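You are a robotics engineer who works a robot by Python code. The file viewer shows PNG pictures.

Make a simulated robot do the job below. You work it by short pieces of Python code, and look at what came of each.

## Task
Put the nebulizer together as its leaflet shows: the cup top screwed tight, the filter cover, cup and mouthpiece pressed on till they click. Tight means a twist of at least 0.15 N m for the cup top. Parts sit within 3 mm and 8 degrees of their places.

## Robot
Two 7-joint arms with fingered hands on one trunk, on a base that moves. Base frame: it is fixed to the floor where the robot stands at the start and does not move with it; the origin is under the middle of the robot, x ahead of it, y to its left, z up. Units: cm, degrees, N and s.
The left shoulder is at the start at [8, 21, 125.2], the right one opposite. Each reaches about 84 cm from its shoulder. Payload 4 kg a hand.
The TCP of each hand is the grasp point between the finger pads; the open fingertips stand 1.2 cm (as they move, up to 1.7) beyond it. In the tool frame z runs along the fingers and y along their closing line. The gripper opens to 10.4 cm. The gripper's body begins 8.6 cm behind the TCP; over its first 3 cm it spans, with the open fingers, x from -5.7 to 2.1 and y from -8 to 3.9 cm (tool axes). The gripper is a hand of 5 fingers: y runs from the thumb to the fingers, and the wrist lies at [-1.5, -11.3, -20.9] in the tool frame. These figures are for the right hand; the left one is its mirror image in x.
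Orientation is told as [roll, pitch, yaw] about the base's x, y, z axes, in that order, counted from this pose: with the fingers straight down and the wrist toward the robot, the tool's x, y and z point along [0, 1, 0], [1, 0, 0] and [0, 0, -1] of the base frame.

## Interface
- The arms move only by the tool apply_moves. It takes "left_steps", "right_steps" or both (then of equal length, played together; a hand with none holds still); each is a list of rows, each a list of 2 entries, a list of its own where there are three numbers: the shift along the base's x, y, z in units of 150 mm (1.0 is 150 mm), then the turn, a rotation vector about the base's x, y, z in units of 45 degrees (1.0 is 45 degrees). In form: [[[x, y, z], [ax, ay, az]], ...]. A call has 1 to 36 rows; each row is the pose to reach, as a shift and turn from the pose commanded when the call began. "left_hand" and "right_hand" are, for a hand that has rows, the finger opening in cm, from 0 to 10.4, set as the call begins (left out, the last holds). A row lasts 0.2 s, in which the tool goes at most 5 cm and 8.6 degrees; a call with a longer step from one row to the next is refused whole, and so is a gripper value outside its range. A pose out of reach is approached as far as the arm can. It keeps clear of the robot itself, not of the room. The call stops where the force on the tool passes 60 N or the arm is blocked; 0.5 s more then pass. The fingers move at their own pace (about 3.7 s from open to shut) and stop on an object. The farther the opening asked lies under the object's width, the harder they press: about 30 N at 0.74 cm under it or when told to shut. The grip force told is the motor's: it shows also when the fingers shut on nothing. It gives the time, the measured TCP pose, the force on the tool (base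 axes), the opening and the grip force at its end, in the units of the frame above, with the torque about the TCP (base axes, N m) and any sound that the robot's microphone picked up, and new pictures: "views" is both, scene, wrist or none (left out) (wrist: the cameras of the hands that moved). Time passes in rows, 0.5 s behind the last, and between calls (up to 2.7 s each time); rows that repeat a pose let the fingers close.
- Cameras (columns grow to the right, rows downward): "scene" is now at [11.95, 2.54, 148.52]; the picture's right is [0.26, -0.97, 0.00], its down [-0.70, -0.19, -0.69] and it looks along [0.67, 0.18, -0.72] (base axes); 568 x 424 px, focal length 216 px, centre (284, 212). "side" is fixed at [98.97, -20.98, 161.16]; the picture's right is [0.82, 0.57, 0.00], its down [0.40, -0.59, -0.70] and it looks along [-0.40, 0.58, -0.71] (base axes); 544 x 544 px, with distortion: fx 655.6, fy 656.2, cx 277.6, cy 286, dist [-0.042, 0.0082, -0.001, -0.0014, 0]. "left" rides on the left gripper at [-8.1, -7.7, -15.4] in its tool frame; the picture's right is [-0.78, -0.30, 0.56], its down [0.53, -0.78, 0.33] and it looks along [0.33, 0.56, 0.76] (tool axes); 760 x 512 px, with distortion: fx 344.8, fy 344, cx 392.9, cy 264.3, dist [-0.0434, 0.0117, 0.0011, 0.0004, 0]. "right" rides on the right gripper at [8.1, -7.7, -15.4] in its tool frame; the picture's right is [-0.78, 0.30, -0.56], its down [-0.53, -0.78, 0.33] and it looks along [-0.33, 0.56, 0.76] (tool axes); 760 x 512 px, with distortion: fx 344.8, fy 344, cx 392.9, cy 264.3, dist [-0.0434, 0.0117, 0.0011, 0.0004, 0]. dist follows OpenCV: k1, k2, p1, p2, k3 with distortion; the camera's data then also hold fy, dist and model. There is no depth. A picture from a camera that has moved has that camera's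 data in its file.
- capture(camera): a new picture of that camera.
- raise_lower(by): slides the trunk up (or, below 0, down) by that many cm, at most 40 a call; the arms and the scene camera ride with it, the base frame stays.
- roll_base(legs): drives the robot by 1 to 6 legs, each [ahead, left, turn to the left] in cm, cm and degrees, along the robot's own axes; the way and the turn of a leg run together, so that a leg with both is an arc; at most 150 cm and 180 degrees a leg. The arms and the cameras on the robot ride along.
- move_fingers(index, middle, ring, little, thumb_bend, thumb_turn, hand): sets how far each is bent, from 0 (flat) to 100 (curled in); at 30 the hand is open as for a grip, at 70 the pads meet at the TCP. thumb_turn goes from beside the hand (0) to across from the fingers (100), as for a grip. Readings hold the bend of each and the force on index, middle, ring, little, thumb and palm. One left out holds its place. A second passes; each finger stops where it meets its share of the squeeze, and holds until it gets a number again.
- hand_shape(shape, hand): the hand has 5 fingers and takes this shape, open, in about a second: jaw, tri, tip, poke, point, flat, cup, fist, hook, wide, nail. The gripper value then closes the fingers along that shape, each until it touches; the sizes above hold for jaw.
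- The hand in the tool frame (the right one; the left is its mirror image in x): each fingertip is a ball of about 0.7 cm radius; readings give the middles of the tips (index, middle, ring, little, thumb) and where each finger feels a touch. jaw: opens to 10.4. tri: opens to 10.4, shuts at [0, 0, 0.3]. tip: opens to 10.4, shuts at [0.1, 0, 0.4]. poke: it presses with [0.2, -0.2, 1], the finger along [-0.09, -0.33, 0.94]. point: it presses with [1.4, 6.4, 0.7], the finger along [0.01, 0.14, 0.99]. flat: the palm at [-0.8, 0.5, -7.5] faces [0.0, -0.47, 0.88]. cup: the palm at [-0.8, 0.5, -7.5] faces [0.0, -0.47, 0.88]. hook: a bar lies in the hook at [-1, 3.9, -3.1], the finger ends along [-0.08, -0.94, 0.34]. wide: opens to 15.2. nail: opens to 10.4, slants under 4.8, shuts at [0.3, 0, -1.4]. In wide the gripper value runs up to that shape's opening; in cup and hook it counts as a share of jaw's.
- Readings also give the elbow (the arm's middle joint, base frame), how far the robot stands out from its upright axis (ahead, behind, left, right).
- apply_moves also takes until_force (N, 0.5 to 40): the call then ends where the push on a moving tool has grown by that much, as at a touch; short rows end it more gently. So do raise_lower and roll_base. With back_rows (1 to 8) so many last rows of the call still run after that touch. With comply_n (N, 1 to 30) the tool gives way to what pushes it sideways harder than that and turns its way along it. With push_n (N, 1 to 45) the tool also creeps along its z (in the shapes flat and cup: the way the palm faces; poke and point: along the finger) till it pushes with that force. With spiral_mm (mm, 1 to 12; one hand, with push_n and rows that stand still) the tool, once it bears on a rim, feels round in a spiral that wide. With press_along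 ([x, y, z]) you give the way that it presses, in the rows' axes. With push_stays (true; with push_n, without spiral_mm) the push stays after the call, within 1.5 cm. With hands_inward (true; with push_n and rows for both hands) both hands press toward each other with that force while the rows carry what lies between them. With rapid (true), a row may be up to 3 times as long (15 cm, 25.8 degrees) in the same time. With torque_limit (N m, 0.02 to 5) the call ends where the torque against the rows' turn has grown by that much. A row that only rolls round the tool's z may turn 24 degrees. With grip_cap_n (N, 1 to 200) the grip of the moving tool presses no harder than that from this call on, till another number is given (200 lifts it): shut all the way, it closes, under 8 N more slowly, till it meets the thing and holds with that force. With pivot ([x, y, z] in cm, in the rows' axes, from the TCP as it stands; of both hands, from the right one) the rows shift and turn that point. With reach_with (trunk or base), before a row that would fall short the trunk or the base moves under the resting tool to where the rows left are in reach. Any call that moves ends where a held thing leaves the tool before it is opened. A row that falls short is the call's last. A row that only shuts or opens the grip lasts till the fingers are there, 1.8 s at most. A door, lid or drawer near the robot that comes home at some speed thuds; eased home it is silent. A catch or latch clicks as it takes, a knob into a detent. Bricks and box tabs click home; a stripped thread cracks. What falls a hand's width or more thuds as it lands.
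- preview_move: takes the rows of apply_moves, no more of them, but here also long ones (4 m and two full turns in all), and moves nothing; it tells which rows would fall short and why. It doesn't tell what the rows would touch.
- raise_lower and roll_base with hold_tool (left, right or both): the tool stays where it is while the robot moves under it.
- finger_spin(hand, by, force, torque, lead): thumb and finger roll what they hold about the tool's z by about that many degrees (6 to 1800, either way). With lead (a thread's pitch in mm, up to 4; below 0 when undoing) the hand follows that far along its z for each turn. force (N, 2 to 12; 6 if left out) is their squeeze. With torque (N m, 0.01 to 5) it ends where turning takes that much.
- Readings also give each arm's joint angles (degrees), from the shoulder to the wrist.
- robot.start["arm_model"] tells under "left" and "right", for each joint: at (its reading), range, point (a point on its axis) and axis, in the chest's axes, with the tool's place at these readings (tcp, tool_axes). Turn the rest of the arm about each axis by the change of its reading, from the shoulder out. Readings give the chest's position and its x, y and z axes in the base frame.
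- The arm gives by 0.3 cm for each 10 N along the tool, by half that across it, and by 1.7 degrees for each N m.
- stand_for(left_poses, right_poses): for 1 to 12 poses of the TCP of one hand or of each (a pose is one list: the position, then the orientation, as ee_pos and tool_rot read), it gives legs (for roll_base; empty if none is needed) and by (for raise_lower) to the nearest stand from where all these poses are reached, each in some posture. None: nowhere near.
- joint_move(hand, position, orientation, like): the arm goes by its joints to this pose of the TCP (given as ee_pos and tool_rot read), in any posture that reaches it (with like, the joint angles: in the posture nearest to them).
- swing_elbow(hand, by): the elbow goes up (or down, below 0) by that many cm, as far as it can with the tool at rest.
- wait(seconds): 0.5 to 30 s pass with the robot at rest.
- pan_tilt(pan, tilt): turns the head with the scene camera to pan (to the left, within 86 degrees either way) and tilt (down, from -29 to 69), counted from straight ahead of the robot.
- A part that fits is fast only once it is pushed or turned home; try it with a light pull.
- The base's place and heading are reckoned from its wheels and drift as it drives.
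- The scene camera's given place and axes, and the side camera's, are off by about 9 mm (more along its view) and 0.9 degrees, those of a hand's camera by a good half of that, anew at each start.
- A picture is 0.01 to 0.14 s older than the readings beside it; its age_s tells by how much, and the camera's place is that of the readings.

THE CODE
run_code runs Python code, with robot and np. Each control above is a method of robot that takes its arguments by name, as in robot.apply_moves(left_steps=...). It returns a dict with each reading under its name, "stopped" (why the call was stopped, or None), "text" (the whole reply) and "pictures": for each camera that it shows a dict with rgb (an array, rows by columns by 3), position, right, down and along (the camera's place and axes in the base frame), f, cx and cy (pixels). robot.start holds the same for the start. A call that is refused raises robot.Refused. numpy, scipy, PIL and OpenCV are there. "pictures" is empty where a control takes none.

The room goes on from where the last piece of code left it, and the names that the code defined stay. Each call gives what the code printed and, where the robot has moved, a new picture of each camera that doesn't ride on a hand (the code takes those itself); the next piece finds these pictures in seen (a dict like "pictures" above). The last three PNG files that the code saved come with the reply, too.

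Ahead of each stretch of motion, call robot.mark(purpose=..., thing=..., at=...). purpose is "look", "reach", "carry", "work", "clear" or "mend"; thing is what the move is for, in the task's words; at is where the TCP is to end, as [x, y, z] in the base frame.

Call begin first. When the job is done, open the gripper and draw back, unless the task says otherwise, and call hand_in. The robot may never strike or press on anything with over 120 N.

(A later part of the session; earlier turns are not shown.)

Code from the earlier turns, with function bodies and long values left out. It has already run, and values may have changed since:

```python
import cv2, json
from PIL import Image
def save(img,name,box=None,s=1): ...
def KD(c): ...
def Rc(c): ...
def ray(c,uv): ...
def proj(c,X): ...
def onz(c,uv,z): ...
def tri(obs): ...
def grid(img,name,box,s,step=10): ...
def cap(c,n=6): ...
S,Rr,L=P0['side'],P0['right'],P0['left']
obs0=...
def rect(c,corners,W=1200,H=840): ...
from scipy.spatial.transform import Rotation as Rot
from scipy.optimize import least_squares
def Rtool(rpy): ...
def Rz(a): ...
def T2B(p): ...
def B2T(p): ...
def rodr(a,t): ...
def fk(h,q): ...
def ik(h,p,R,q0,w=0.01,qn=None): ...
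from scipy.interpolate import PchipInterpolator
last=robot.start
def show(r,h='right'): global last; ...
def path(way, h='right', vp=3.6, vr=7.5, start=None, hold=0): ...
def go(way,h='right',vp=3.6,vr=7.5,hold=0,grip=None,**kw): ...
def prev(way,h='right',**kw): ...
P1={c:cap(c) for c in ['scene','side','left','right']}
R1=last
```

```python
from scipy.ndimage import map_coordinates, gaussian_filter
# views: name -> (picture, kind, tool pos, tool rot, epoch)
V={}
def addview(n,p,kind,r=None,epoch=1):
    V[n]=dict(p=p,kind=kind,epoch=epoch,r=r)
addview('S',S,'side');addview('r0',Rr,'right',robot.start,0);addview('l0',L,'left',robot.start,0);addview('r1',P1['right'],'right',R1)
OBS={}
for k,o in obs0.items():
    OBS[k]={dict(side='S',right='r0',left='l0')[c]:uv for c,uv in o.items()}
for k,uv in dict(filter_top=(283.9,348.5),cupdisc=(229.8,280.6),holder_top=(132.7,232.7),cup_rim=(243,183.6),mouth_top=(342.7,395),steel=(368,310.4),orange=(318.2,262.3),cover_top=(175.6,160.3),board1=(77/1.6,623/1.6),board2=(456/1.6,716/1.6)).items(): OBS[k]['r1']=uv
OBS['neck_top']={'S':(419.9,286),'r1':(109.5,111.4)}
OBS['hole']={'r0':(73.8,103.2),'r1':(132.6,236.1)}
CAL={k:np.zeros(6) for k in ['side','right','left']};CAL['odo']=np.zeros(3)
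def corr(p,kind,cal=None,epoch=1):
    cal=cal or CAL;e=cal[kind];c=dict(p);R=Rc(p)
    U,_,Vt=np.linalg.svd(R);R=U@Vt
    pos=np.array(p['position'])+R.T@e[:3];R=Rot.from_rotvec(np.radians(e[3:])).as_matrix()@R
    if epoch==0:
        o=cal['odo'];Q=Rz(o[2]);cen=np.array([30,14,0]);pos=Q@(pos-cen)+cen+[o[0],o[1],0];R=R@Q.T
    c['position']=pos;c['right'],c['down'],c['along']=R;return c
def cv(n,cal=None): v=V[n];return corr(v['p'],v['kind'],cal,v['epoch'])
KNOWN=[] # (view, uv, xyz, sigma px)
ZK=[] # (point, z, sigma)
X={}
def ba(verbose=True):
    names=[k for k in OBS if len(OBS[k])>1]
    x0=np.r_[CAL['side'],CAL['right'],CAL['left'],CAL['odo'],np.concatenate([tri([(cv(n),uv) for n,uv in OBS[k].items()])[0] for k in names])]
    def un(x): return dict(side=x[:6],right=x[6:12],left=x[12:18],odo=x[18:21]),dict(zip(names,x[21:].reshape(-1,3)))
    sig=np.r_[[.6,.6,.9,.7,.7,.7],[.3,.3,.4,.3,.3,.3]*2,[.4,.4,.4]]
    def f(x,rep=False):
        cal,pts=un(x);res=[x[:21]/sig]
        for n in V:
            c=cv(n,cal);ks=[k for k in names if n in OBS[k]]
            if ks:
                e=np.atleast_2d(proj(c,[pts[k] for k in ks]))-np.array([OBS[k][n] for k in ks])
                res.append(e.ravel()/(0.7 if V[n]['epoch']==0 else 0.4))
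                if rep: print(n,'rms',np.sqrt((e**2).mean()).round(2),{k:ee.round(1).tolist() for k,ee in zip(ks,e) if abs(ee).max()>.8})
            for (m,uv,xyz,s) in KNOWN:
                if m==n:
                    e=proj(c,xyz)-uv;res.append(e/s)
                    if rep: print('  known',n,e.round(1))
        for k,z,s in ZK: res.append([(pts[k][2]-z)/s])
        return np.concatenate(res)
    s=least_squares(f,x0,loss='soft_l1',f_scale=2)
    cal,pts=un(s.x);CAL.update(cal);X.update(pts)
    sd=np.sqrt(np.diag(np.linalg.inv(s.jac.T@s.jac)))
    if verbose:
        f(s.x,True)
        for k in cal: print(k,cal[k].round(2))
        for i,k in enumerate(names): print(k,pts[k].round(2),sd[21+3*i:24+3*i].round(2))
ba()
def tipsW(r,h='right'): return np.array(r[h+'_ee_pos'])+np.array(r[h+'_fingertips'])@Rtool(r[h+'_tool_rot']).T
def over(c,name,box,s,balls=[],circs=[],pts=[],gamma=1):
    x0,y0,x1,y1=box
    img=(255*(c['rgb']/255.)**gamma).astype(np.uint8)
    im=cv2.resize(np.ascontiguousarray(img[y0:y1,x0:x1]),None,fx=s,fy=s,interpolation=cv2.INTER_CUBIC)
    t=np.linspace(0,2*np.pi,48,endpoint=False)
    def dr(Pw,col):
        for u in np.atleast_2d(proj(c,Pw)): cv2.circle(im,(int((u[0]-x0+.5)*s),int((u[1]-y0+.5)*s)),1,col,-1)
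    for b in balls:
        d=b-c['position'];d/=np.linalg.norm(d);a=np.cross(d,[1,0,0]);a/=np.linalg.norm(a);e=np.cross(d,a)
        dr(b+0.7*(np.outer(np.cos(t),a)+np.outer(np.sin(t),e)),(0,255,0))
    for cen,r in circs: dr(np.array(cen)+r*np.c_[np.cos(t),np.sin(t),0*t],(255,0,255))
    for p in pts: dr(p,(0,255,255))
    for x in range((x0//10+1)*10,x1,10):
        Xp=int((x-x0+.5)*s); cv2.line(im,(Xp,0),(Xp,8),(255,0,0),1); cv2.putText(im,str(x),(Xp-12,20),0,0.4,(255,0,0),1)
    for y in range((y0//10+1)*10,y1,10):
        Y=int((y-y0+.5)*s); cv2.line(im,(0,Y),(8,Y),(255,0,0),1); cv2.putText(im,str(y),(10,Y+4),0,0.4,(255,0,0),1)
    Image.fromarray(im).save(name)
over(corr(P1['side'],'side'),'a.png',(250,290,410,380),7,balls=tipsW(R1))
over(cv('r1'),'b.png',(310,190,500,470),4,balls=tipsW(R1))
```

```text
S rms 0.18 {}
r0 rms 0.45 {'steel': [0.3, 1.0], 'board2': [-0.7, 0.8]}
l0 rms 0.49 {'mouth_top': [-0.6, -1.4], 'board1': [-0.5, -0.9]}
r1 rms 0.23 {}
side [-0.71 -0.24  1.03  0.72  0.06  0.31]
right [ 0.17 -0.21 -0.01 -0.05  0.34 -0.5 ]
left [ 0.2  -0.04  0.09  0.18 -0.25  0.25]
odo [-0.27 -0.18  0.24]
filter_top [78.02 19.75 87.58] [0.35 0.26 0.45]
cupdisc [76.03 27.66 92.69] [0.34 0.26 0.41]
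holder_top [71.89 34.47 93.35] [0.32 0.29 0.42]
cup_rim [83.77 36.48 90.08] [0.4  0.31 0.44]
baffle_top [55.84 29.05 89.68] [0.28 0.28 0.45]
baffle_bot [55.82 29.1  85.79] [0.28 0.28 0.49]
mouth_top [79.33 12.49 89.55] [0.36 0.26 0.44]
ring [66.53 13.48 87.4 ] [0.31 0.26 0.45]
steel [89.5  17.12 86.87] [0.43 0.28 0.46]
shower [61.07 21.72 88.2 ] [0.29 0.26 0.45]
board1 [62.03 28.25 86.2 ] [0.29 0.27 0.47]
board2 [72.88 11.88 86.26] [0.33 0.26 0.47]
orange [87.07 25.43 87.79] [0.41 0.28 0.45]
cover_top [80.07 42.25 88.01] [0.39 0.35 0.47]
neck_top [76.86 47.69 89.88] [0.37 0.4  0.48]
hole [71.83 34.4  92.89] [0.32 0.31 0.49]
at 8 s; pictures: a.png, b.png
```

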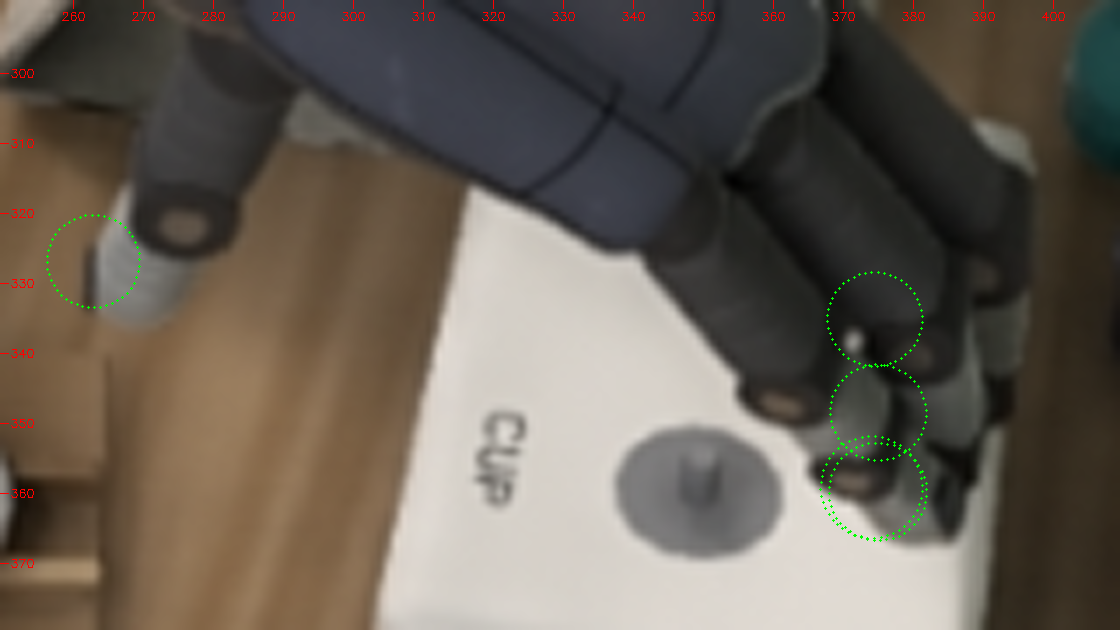

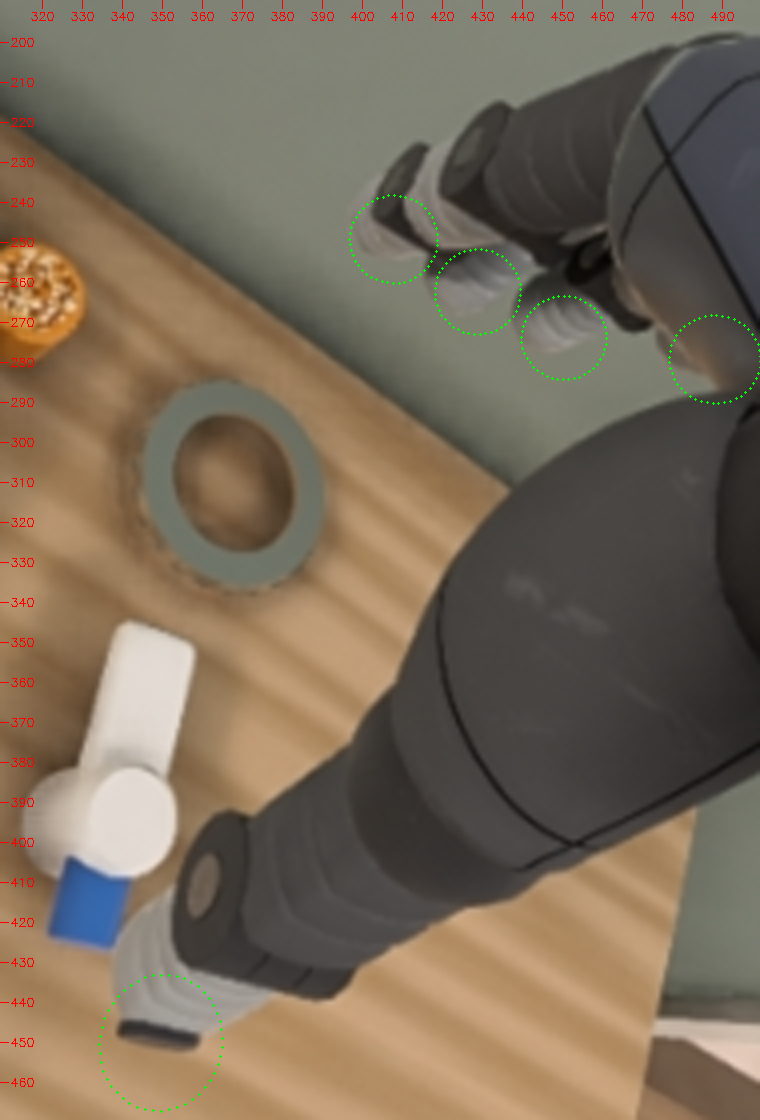

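```python
tw=tipsW(R1)
KNOWN+= [('S',(269.5,329.8),tw[4],1),('S',(380.5,360.3),tw[3],1.5),('r1',(353,434),tw[4],3),('r1',(409,244),tw[0],2),('r1',(450,268),tw[2],2)]
ba()
f=X['filter_top']
robot.mark(purpose='reach',thing='filter',at=[float(f[0]),float(f[1]),87.5])
show(robot.hand_shape(shape='tri',hand='right'))
go([([f[0],f[1],93],[0,0,27])],vp=1.5,grip=3.6)
P2={c:cap(c) for c in ['side','right']};R2=last
addview('r2',P2['right'],'right',R2)
over(corr(P2['side'],'side'),'a.png',(270,340,400,470),7,balls=tipsW(R2))
over(cv('r2'),'b.png',(280,220,500,440),5,balls=tipsW(R2),pts=list(X.values()))
over(cv('r2'),'c.png',(0,0,760,512),1.6,pts=list(X.values()))
```

```text
S rms 0.18 {}
  known S [-0.9 -0.5]
  known S [0.2 1.2]
r0 rms 0.45 {'steel': [0.2, 0.9]}
l0 rms 0.5 {'mouth_top': [-0.5, -1.5], 'board1': [-0.6, -0.8]}
r1 rms 0.23 {}
  known r1 [-0.3  1.9]
  known r1 [-0.3 -0.6]
  known r1 [ 0.3 -0.3]
side [-1.26 -0.29  1.25  0.55  0.1   0.16]
right [ 0.1   0.15 -0.51  0.1   0.35 -0.53]
left [ 0.24  0.14 -0.22  0.19 -0.31  0.16]
odo [-0.13 -0.35  0.22]
filter_top [77.37 19.47 87.97] [0.12 0.1  0.22]
cupdisc [75.41 27.35 93.05] [0.11 0.11 0.19]
holder_top [71.3  34.12 93.73] [0.12 0.15 0.2 ]
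cup_rim [83.12 36.1  90.45] [0.17 0.16 0.22]
baffle_top [55.32 28.76 90.14] [0.15 0.16 0.24]
baffle_bot [55.29 28.8  86.28] [0.16 0.17 0.27]
mouth_top [78.67 12.24 89.92] [0.12 0.09 0.21]
ring [65.93 13.26 87.81] [0.13 0.11 0.23]
steel [88.78 16.83 87.24] [0.16 0.11 0.23]
shower [60.51 21.46 88.63] [0.14 0.13 0.23]
board1 [61.48 27.95 86.65] [0.13 0.14 0.25]
board2 [72.25 11.64 86.67] [0.12 0.1  0.23]
orange [86.39 25.1  88.17] [0.16 0.12 0.23]
cover_top [79.44 41.83 88.43] [0.17 0.21 0.27]
neck_top [76.26 47.24 90.29] [0.18 0.26 0.29]
hole [71.25 34.05 93.29] [0.14 0.18 0.32]
t 8.8 stop: None
  ee_pos [76.56, 18.08, 107.95]
  tool_rot [0.0, -0.1, 26.3]
  contact_force [-0.4, -1.1, 0.6]
  ft_torque [0.01, -0.01, 0.01]
  finger_gap 10.23
  finger_force 0.0
  finger forces [0.0, 0.1, 0.0, 0.0, 0.1, 0.0]
  fingertips [[0.76, 5.8, 0.3], [-0.92, 5.86, 0.35], [-2.51, -0.71, -5.35], [-3.64, -0.77, -5.54], [0.02, -5.98, 0.29]]
  joint angles [-37.8, 7.9, 54.1, 133.6, -4.6, -101.0, -5.4]
  | robot x, y, heading: [29.92, 13.58, 41.6]
  | chest position: [30.37, 13.36, 135.25]
t 12.2 stop: None
  ee_pos [77.27, 19.34, 92.87]
  tool_rot [-0.1, 0.2, 26.8]
  contact_force [0.2, 0.5, -0.4]
  ft_torque [0.0, 0.0, 0.01]
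  finger_gap 3.63
  finger_force 0.1
  finger forces [0.0, 0.1, 0.0, 0.0, 0.0, 0.0]
  fingertips [[0.71, 2.52, 0.39], [-0.99, 2.49, 0.43], [-2.45, -0.72, -5.48], [-3.63, -0.78, -6.2], [-0.01, -2.66, 0.34]]
  joint angles [-41.7, -19.4, 41.6, 114.1, 0.7, -64.1, 20.3]
  | right joints allow a turn about the tool's z of: [210.0, -110.0]
  | robot x, y, heading: [29.92, 13.58, 41.6]
  | chest position: [30.38, 13.35, 135.21]
at 12 s; pictures: scene, side, a.png, b.png, c.png
```

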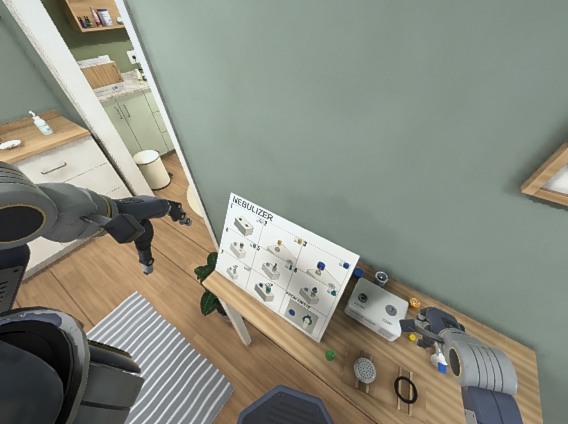

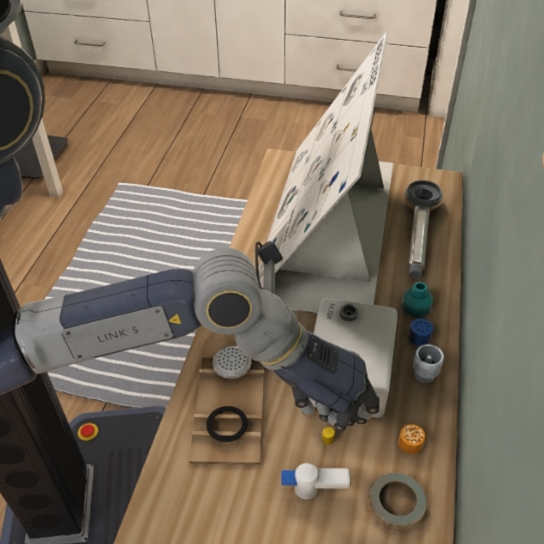

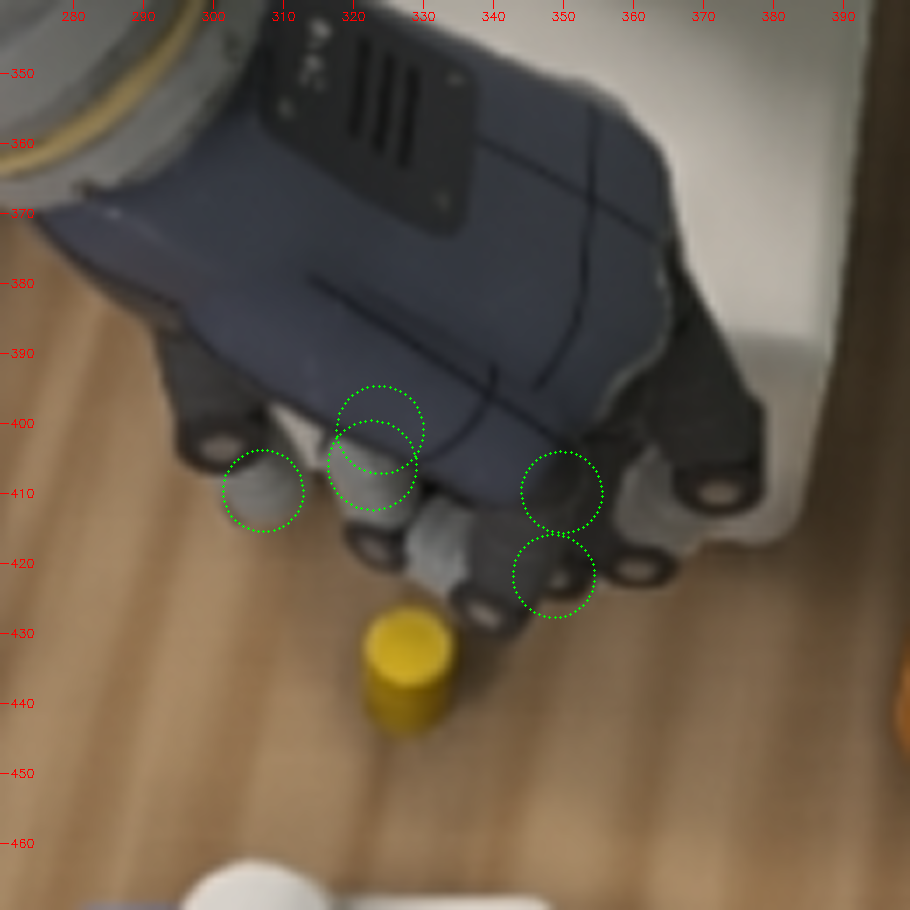

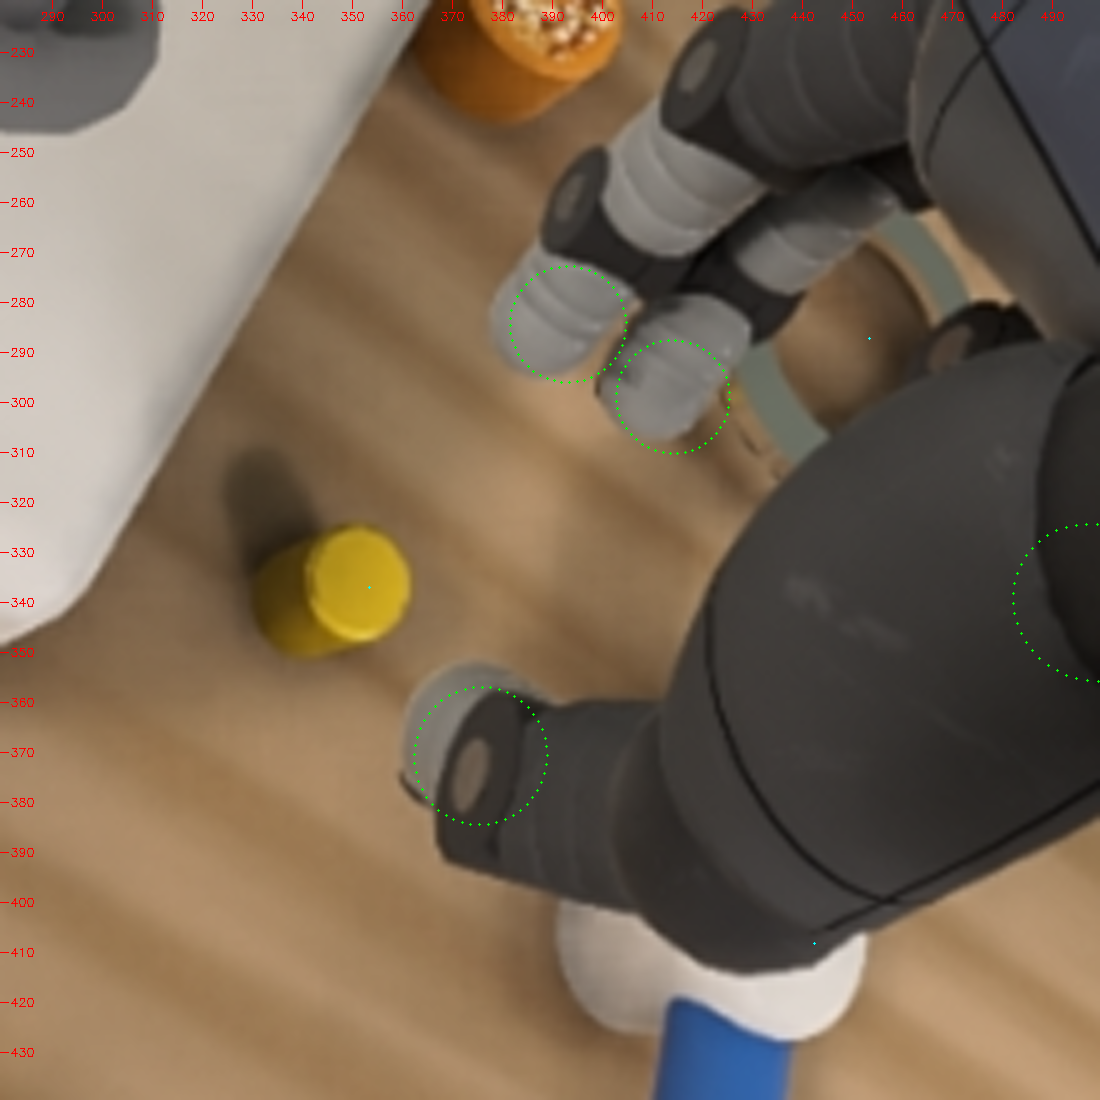

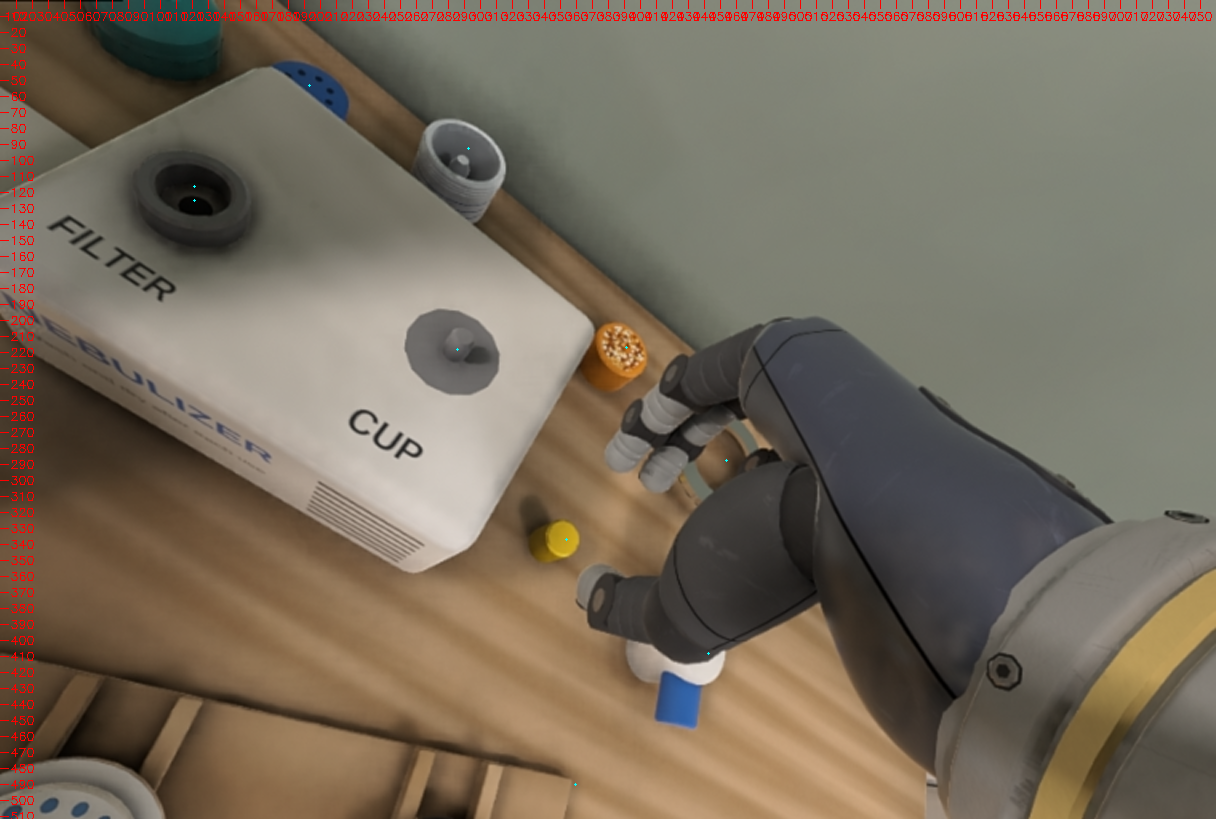

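```python
def fitcirc(c,cen,r,w=0.2,arc=None,fixr=False,sign=0,it=3,uv=None):
    cen=np.array(cen,float)
    if uv is not None: cen=onz(c,uv,cen[2])
    img=np.sqrt(c['rgb'].astype(float))*16
    t=np.radians(np.arange(0,360,4.) if arc is None else np.concatenate([np.arange(a,b,3.) for a,b in arc]))
    e=np.c_[np.cos(t),np.sin(t),0*t]
    for i in range(it):
        ww=w if i==0 else w*0.6
        rr=r+np.linspace(-ww,ww,41)
        Pw=cen+e[:,None]*rr[None,:,None];u=proj(c,Pw.reshape(-1,3))
        I=np.stack([map_coordinates(img[...,k],[u[:,1],u[:,0]],order=3,mode='nearest') for k in range(3)],-1).reshape(len(t),41,3)
        dI=np.gradient(gaussian_filter(I,(0,1.5,0)),axis=1)
        g=np.linalg.norm(dI,axis=2) if sign==0 else sign*dI.sum(2)
        j=g.argmax(1);ok=(j>1)&(j<39);E=Pw[np.arange(len(t)),j][ok,:2]
        s=least_squares(lambda x:np.linalg.norm(E-x[:2],axis=1)-(r if fixr else x[2]),[cen[0],cen[1],r],loss='cauchy',f_scale=0.025)
        cen[:2]=s.x[:2];r=r if fixr else s.x[2]
    return cen,r,float(np.median(abs(s.fun))),ok.mean()
for k,uv in dict(filter_top=(351.2,336),cupdisc=(282.5,219.5),holder_top=(120.5,116.5),cup_rim=(290,92),orange=(388,218),board2=(357,488.5)).items(): OBS[k]['r2']=uv
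RAD=dict(filter_top=(.8,-1),cupdisc=(1.6,1),holder_top=(.9,1),cup_rim=(1.75,1),mouth_top=(1.4,-1),steel=(3.5,0),cover_top=(1.65,0),neck_top=(.65,1),hole=(.4,1),ring=(2.75,1),orange=(1.65,0))
skip={('mouth_top','r0'),('cover_top','r0'),('holder_top','S'),('steel','r0'),('steel','r1'),('steel','S')}
for k,(r,sg) in RAD.items():
    for n in OBS[k]:
        if n=='l0' or (k,n) in skip: continue
        c=cv(n);cen,rr,md,ok=fitcirc(c,X[k],r,sign=sg,uv=OBS[k][n]);uv=proj(c,cen)
        print(k,n,'r',round(rr,2),'med',round(md,3),round(ok,2),'duv',(uv-OBS[k][n]).round(1))
        if md<0.03 and ok>.7: OBS[k][n]=tuple(uv)
tw=tipsW(R2)
KNOWN+= [('S',(306.6,410),tw[4],.6),('r2',(388.8,283.6),tw[0],1),('r2',(410.5,296.3),tw[1],1),('r2',(373.3,366.5),tw[4],1.5)]
ba()
```

```text
filter_top S r 0.78 med 0.018 1.0 duv [0.1 0.1]
filter_top r0 r 0.79 med 0.023 1.0 duv [0.3 0.1]
filter_top r1 r 0.77 med 0.012 1.0 duv [-0.1  0. ]
filter_top r2 r 0.76 med 0.018 1.0 duv [-0.2  0.2]
cupdisc S r 1.54 med 0.012 1.0 duv [0.  0.1]
cupdisc r0 r 1.53 med 0.012 1.0 duv [0.5 0.4]
cupdisc r1 r 1.54 med 0.007 1.0 duv [ 0.4 -0.3]
cupdisc r2 r 1.51 med 0.007 1.0 duv [ 0.9 -0.3]
holder_top r0 r 0.83 med 0.017 1.0 duv [ 1.1 -0.2]
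holder_top r1 r 0.86 med 0.007 1.0 duv [-0.1 -0.4]
holder_top r2 r 0.81 med 0.006 1.0 duv [0.4 1.5]
cup_rim S r 1.52 med 0.012 1.0 duv [ 0.2 -0.5]
cup_rim r0 r 1.53 med 0.013 1.0 duv [ 0.3 -0.4]
cup_rim r1 r 1.54 med 0.006 1.0 duv [0.6 0.6]
cup_rim r2 r 1.74 med 0.032 0.89 duv [2.  0.1]
mouth_top S r 1.25 med 0.017 1.0 duv [ 0.6 -0.1]
mouth_top r1 r 1.29 med 0.023 1.0 duv [-0.2  0. ]
cover_top S r 1.66 med 0.018 1.0 duv [0.  0.6]
cover_top r1 r 1.63 med 0.018 1.0 duv [-0.2  0.6]
neck_top S r 0.59 med 0.012 1.0 duv [0.1 0.1]
neck_top r1 r 0.66 med 0.006 1.0 duv [ 0.  -0.1]
hole r0 r 0.25 med 0.026 1.0 duv [-0.2  0.4]
hole r1 r 0.35 med 0.005 1.0 duv [ 0.1 -0. ]
ring S r 2.66 med 0.017 1.0 duv [0.1 0. ]
ring r0 r 2.63 med 0.012 1.0 duv [0.7 0.1]
orange S r 1.55 med 0.024 1.0 duv [0.2 0.6]
orange r0 r 1.56 med 0.041 1.0 duv [0.4 0.5]
orange r1 r 1.56 med 0.018 1.0 duv [0.1 0.5]
orange r2 r 1.54 med 0.018 1.0 duv [0.3 0.1]
S rms 0.2 {}
  known S [-0.1 -0.2]
  known S [-0.4  0.5]
  known S [ 0.9 -0.8]
r0 rms 0.48 {'cup_rim': [-1.0, -0.3], 'mouth_top': [0.4, -1.0], 'steel': [0.3, 0.9], 'board1': [1.0, 0.0]}
l0 rms 0.53 {'mouth_top': [-0.4, -1.5]}
r1 rms 0.28 {}
  known r1 [-2.9 -1.7]
  known r1 [-3.2 -0.7]
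  known r1 [-2.9 -0.9]
r2 rms 0.28 {}
  known r2 [1.5 0.1]
  known r2 [0.7 1.7]
  known r2 [-0.4  2. ]
side [-1.37 -0.1   0.28  0.32  0.07  0.01]
right [ 0.34  0.19 -0.82  0.05  0.53 -0.77]
left [ 0.07  0.32 -0.51  0.21 -0.15  0.05]
odo [-0.42 -0.5   0.14]
filter_top [77.38 19.45 87.83] [0.07 0.04 0.11]
cupdisc [75.44 27.37 92.99] [0.07 0.05 0.1 ]
holder_top [71.3  34.25 93.73] [0.09 0.08 0.11]
cup_rim [83.21 36.25 90.48] [0.11 0.08 0.12]
baffle_top [55.07 28.88 90.14] [0.1  0.12 0.16]
baffle_bot [55.03 28.93 86.25] [0.1  0.13 0.18]
mouth_top [78.68 12.14 89.8 ] [0.07 0.05 0.12]
ring [65.78 13.18 87.71] [0.08 0.08 0.13]
steel [88.9  16.74 87.1 ] [0.09 0.07 0.12]
shower [60.29 21.5  88.57] [0.09 0.1  0.14]
board1 [61.3  28.05 86.61] [0.08 0.09 0.16]
board2 [72.16 11.54 86.54] [0.07 0.05 0.11]
orange [86.53 25.08 87.94] [0.09 0.06 0.11]
cover_top [79.52 42.1  88.26] [0.13 0.11 0.17]
neck_top [76.32 47.59 90.26] [0.14 0.15 0.2 ]
hole [71.24 34.25 93.13] [0.11 0.13 0.27]
at 12 s; pictures: none, as the robot has not moved
```

```python
print('filter bottom',tri([(cv('S'),(327.4,438.8)),(cv('r2'),(340.5,340.5)),(cv('r1'),(279,350.7))]))
def tcpfor(xy,z,yaw,off=(-.1,.05),rp=(0,0)):
    R=Rtool([rp[0],rp[1],yaw]);off=list(off)+[0]*(3-len(off));d=R@np.array(off);return ([float(xy[0]-d[0]),float(xy[1]-d[1]),float(z)],[rp[0],rp[1],yaw])
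Z=[[0,0,0],[0,0,0]]
def grip(g,n=1,h='right',**kw):
    r=robot.apply_moves(**{h+'_steps':[Z]*n,h+'_hand':g},**kw);show(r,h);return r
tg=tcpfor(X['filter_top'],87.75,27);print(tg)
go([tg],vp=1.2)
P3=cap('right');R3=last;addview('r3',P3,'right',R3)
over(cv('r3'),'b.png',(320,250,460,400),6,balls=tipsW(R3),pts=list(X.values()))
```

```text
filter bottom (array([77.38, 19.46, 86.13]), [0.0, 0.01, 0.01])
([77.29213538812725, 19.52050320569982, 87.75], [0, 0, 27])
t 13.7 stop: None
  ee_pos [77.4, 19.55, 87.82]
  tool_rot [0.1, -0.2, 27.4]
  contact_force [0.4, 0.1, 1.0]
  ft_torque [0.0, -0.02, 0.02]
  finger_gap 3.63
  finger_force 0.0
  finger forces [0.0, 0.1, 0.0, 0.0, 0.0, 0.0]
  fingertips [[0.71, 2.52, 0.39], [-0.99, 2.49, 0.43], [-2.45, -0.72, -5.48], [-3.63, -0.78, -6.2], [-0.01, -2.66, 0.34]]
  joint angles [-40.7, -21.0, 37.5, 105.2, -1.4, -53.3, 23.7]
  | right joints allow a turn about the tool's z of: [200.0, -100.0]
  | robot x, y, heading: [29.92, 13.58, 41.6]
  | chest position: [30.38, 13.35, 135.21]
at 14 s; pictures: scene, side, b.png
```

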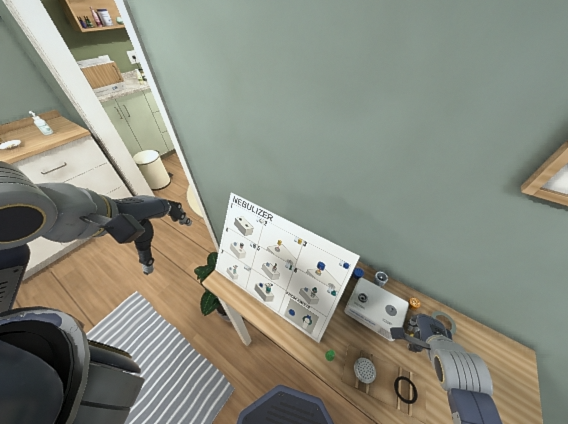

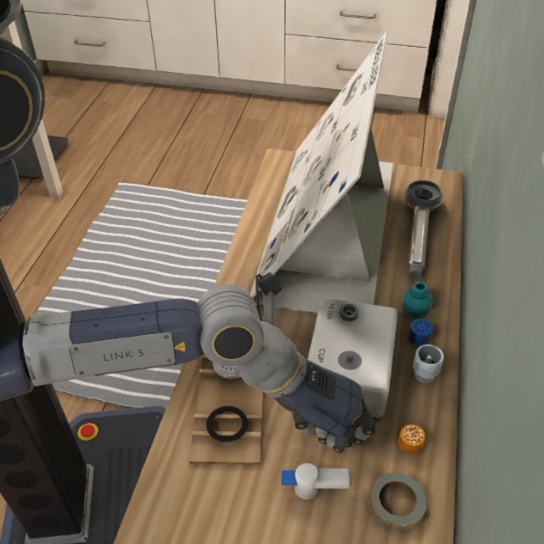

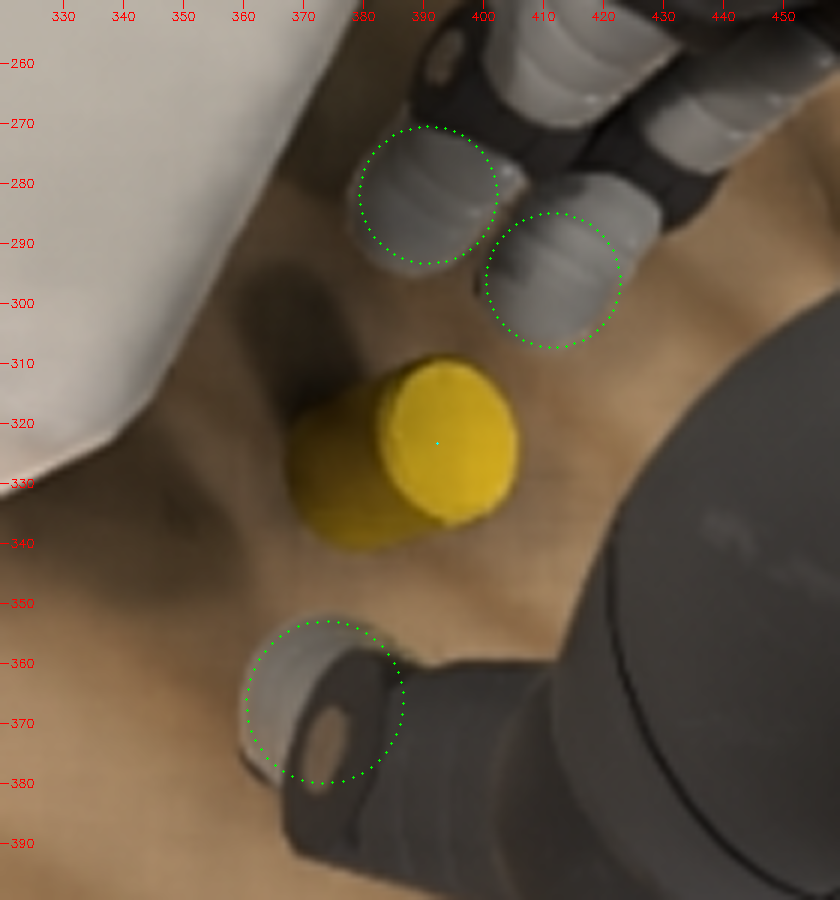

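```python
grip(0,grip_cap_n=8)
P4=cap('right');R4=last;addview('r4',P4,'right',R4)
over(cv('r4'),'b.png',(320,250,460,400),6,balls=tipsW(R4),pts=list(X.values()))
```

```text
t 15.8 stop: None
  ee_pos [77.37, 19.57, 87.85]
  tool_rot [0.1, -0.2, 27.4]
  contact_force [1.7, 0.0, 0.1]
  ft_torque [-0.03, 0.03, 0.0]
  finger_gap 0.74
  finger_force 7.8
  finger forces [2.7, 5.7, 0.0, 0.0, 6.5, 0.0]
  fingertips [[0.87, 0.47, 0.28], [-0.9, 1.11, 0.42], [-2.56, -0.69, -5.96], [-3.53, -0.73, -6.65], [0.01, -1.33, 0.23]]
  joint angles [-40.7, -21.0, 37.4, 105.2, -1.4, -53.4, 23.8]
  | right_touch: [[0.4, 0.25, 0.28], [-0.68, 0.7, 0.42], -, -, [-0.2, -0.77, 0.33]]
  | right joints allow a turn about the tool's z of: [200.0, -100.0]
  | robot x, y, heading: [29.92, 13.58, 41.6]
  | chest position: [30.38, 13.34, 135.22]
at 16 s; pictures: scene, side, b.png
```

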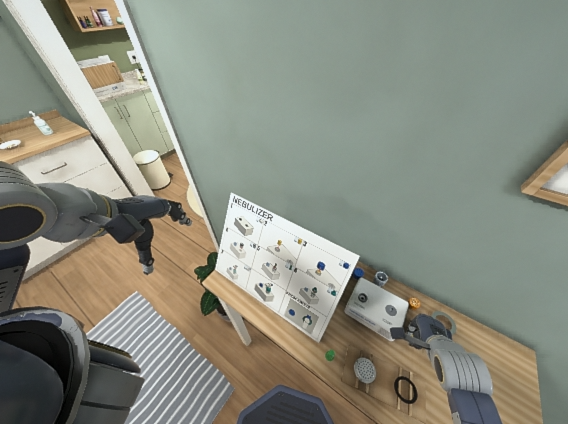

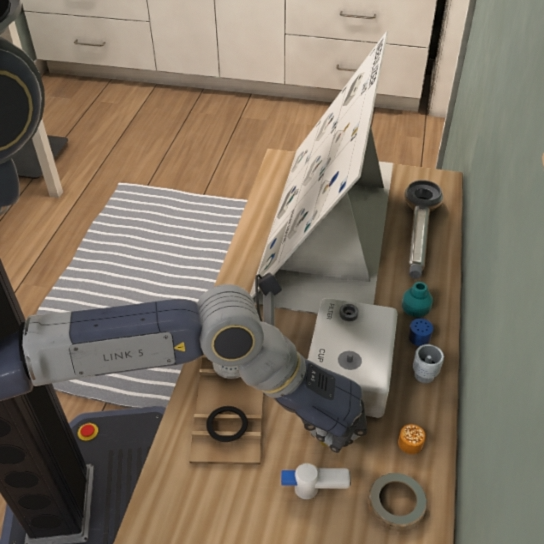

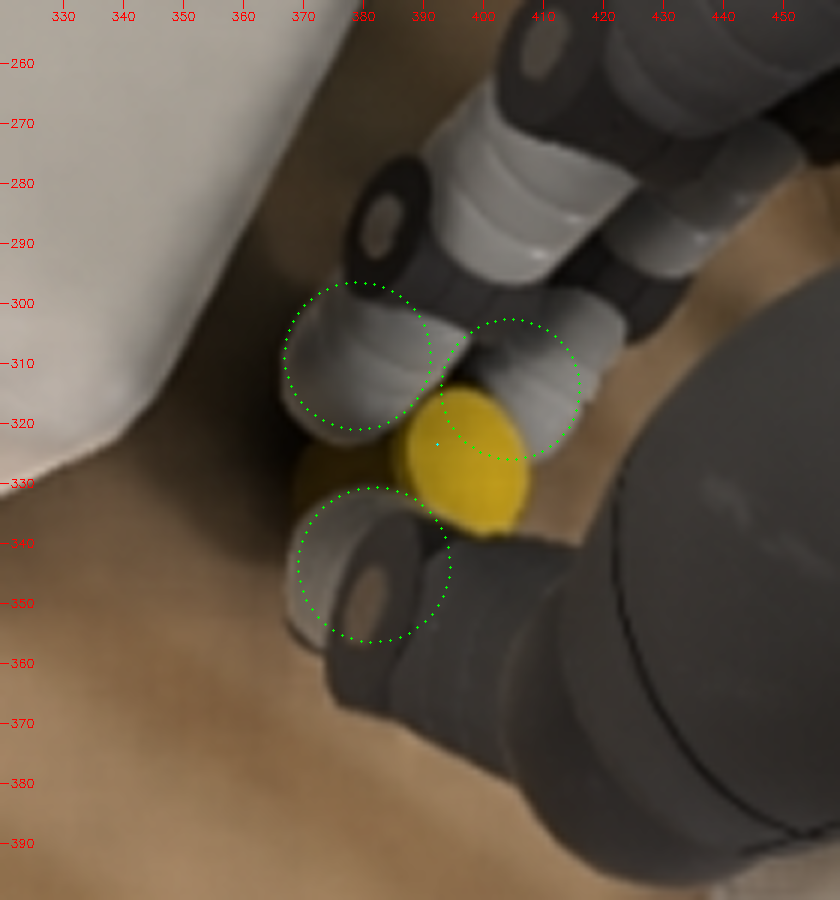

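```python
h=X['holder_top']
tg=tcpfor(h,96.7,60,off=(-.35,-.05))
robot.mark(purpose='carry',thing='filter',at=[tg[0][0],tg[0][1],94.9])
p=last['right_ee_pos']
go([([p[0],p[1],92],[0,0,27.4]),([p[0]-.5,p[1]+1.3,97],[0,0,32]),([74.5,27,99],[0,0,47]),tg],vp=2.4,vr=6)
P5=cap('right');R5=last;addview('r5',P5,'right',R5)
over(cv('r5'),'b.png',(310,270,440,390),8,balls=tipsW(R5),pts=list(X.values()),gamma=.6)
over(cv('r5'),'c.png',(0,0,760,512),1.6,pts=list(X.values()))
```

```text
t 19.4 stop: None
  ee_pos [71.19, 34.49, 96.73]
  tool_rot [0.0, 0.2, 59.8]
  contact_force [0.3, 0.0, 0.1]
  ft_torque [-0.03, 0.01, 0.01]
  finger_gap 0.8
  finger_force 7.9
  finger forces [2.3, 5.5, 0.0, 0.0, 6.5, 0.0]
  fingertips [[0.9, 0.43, 0.4], [-0.9, 1.11, 0.42], [-2.48, -0.51, -6.47], [-3.63, -0.58, -7.15], [0.06, -1.26, 0.3]]
  joint angles [-50.6, 3.3, 41.9, 108.3, 4.1, -74.4, -10.2]
  | right_touch: [[0.47, 0.2, 0.37], [-0.72, 0.7, 0.25], -, -, [-0.2, -0.88, 0.32]]
  | right joints allow a turn about the tool's z of: [200.0, -80.0]
  | robot x, y, heading: [29.92, 13.58, 41.6]
  | chest position: [30.38, 13.4, 135.3]
at 19 s; pictures: scene, side, b.png, c.png
```

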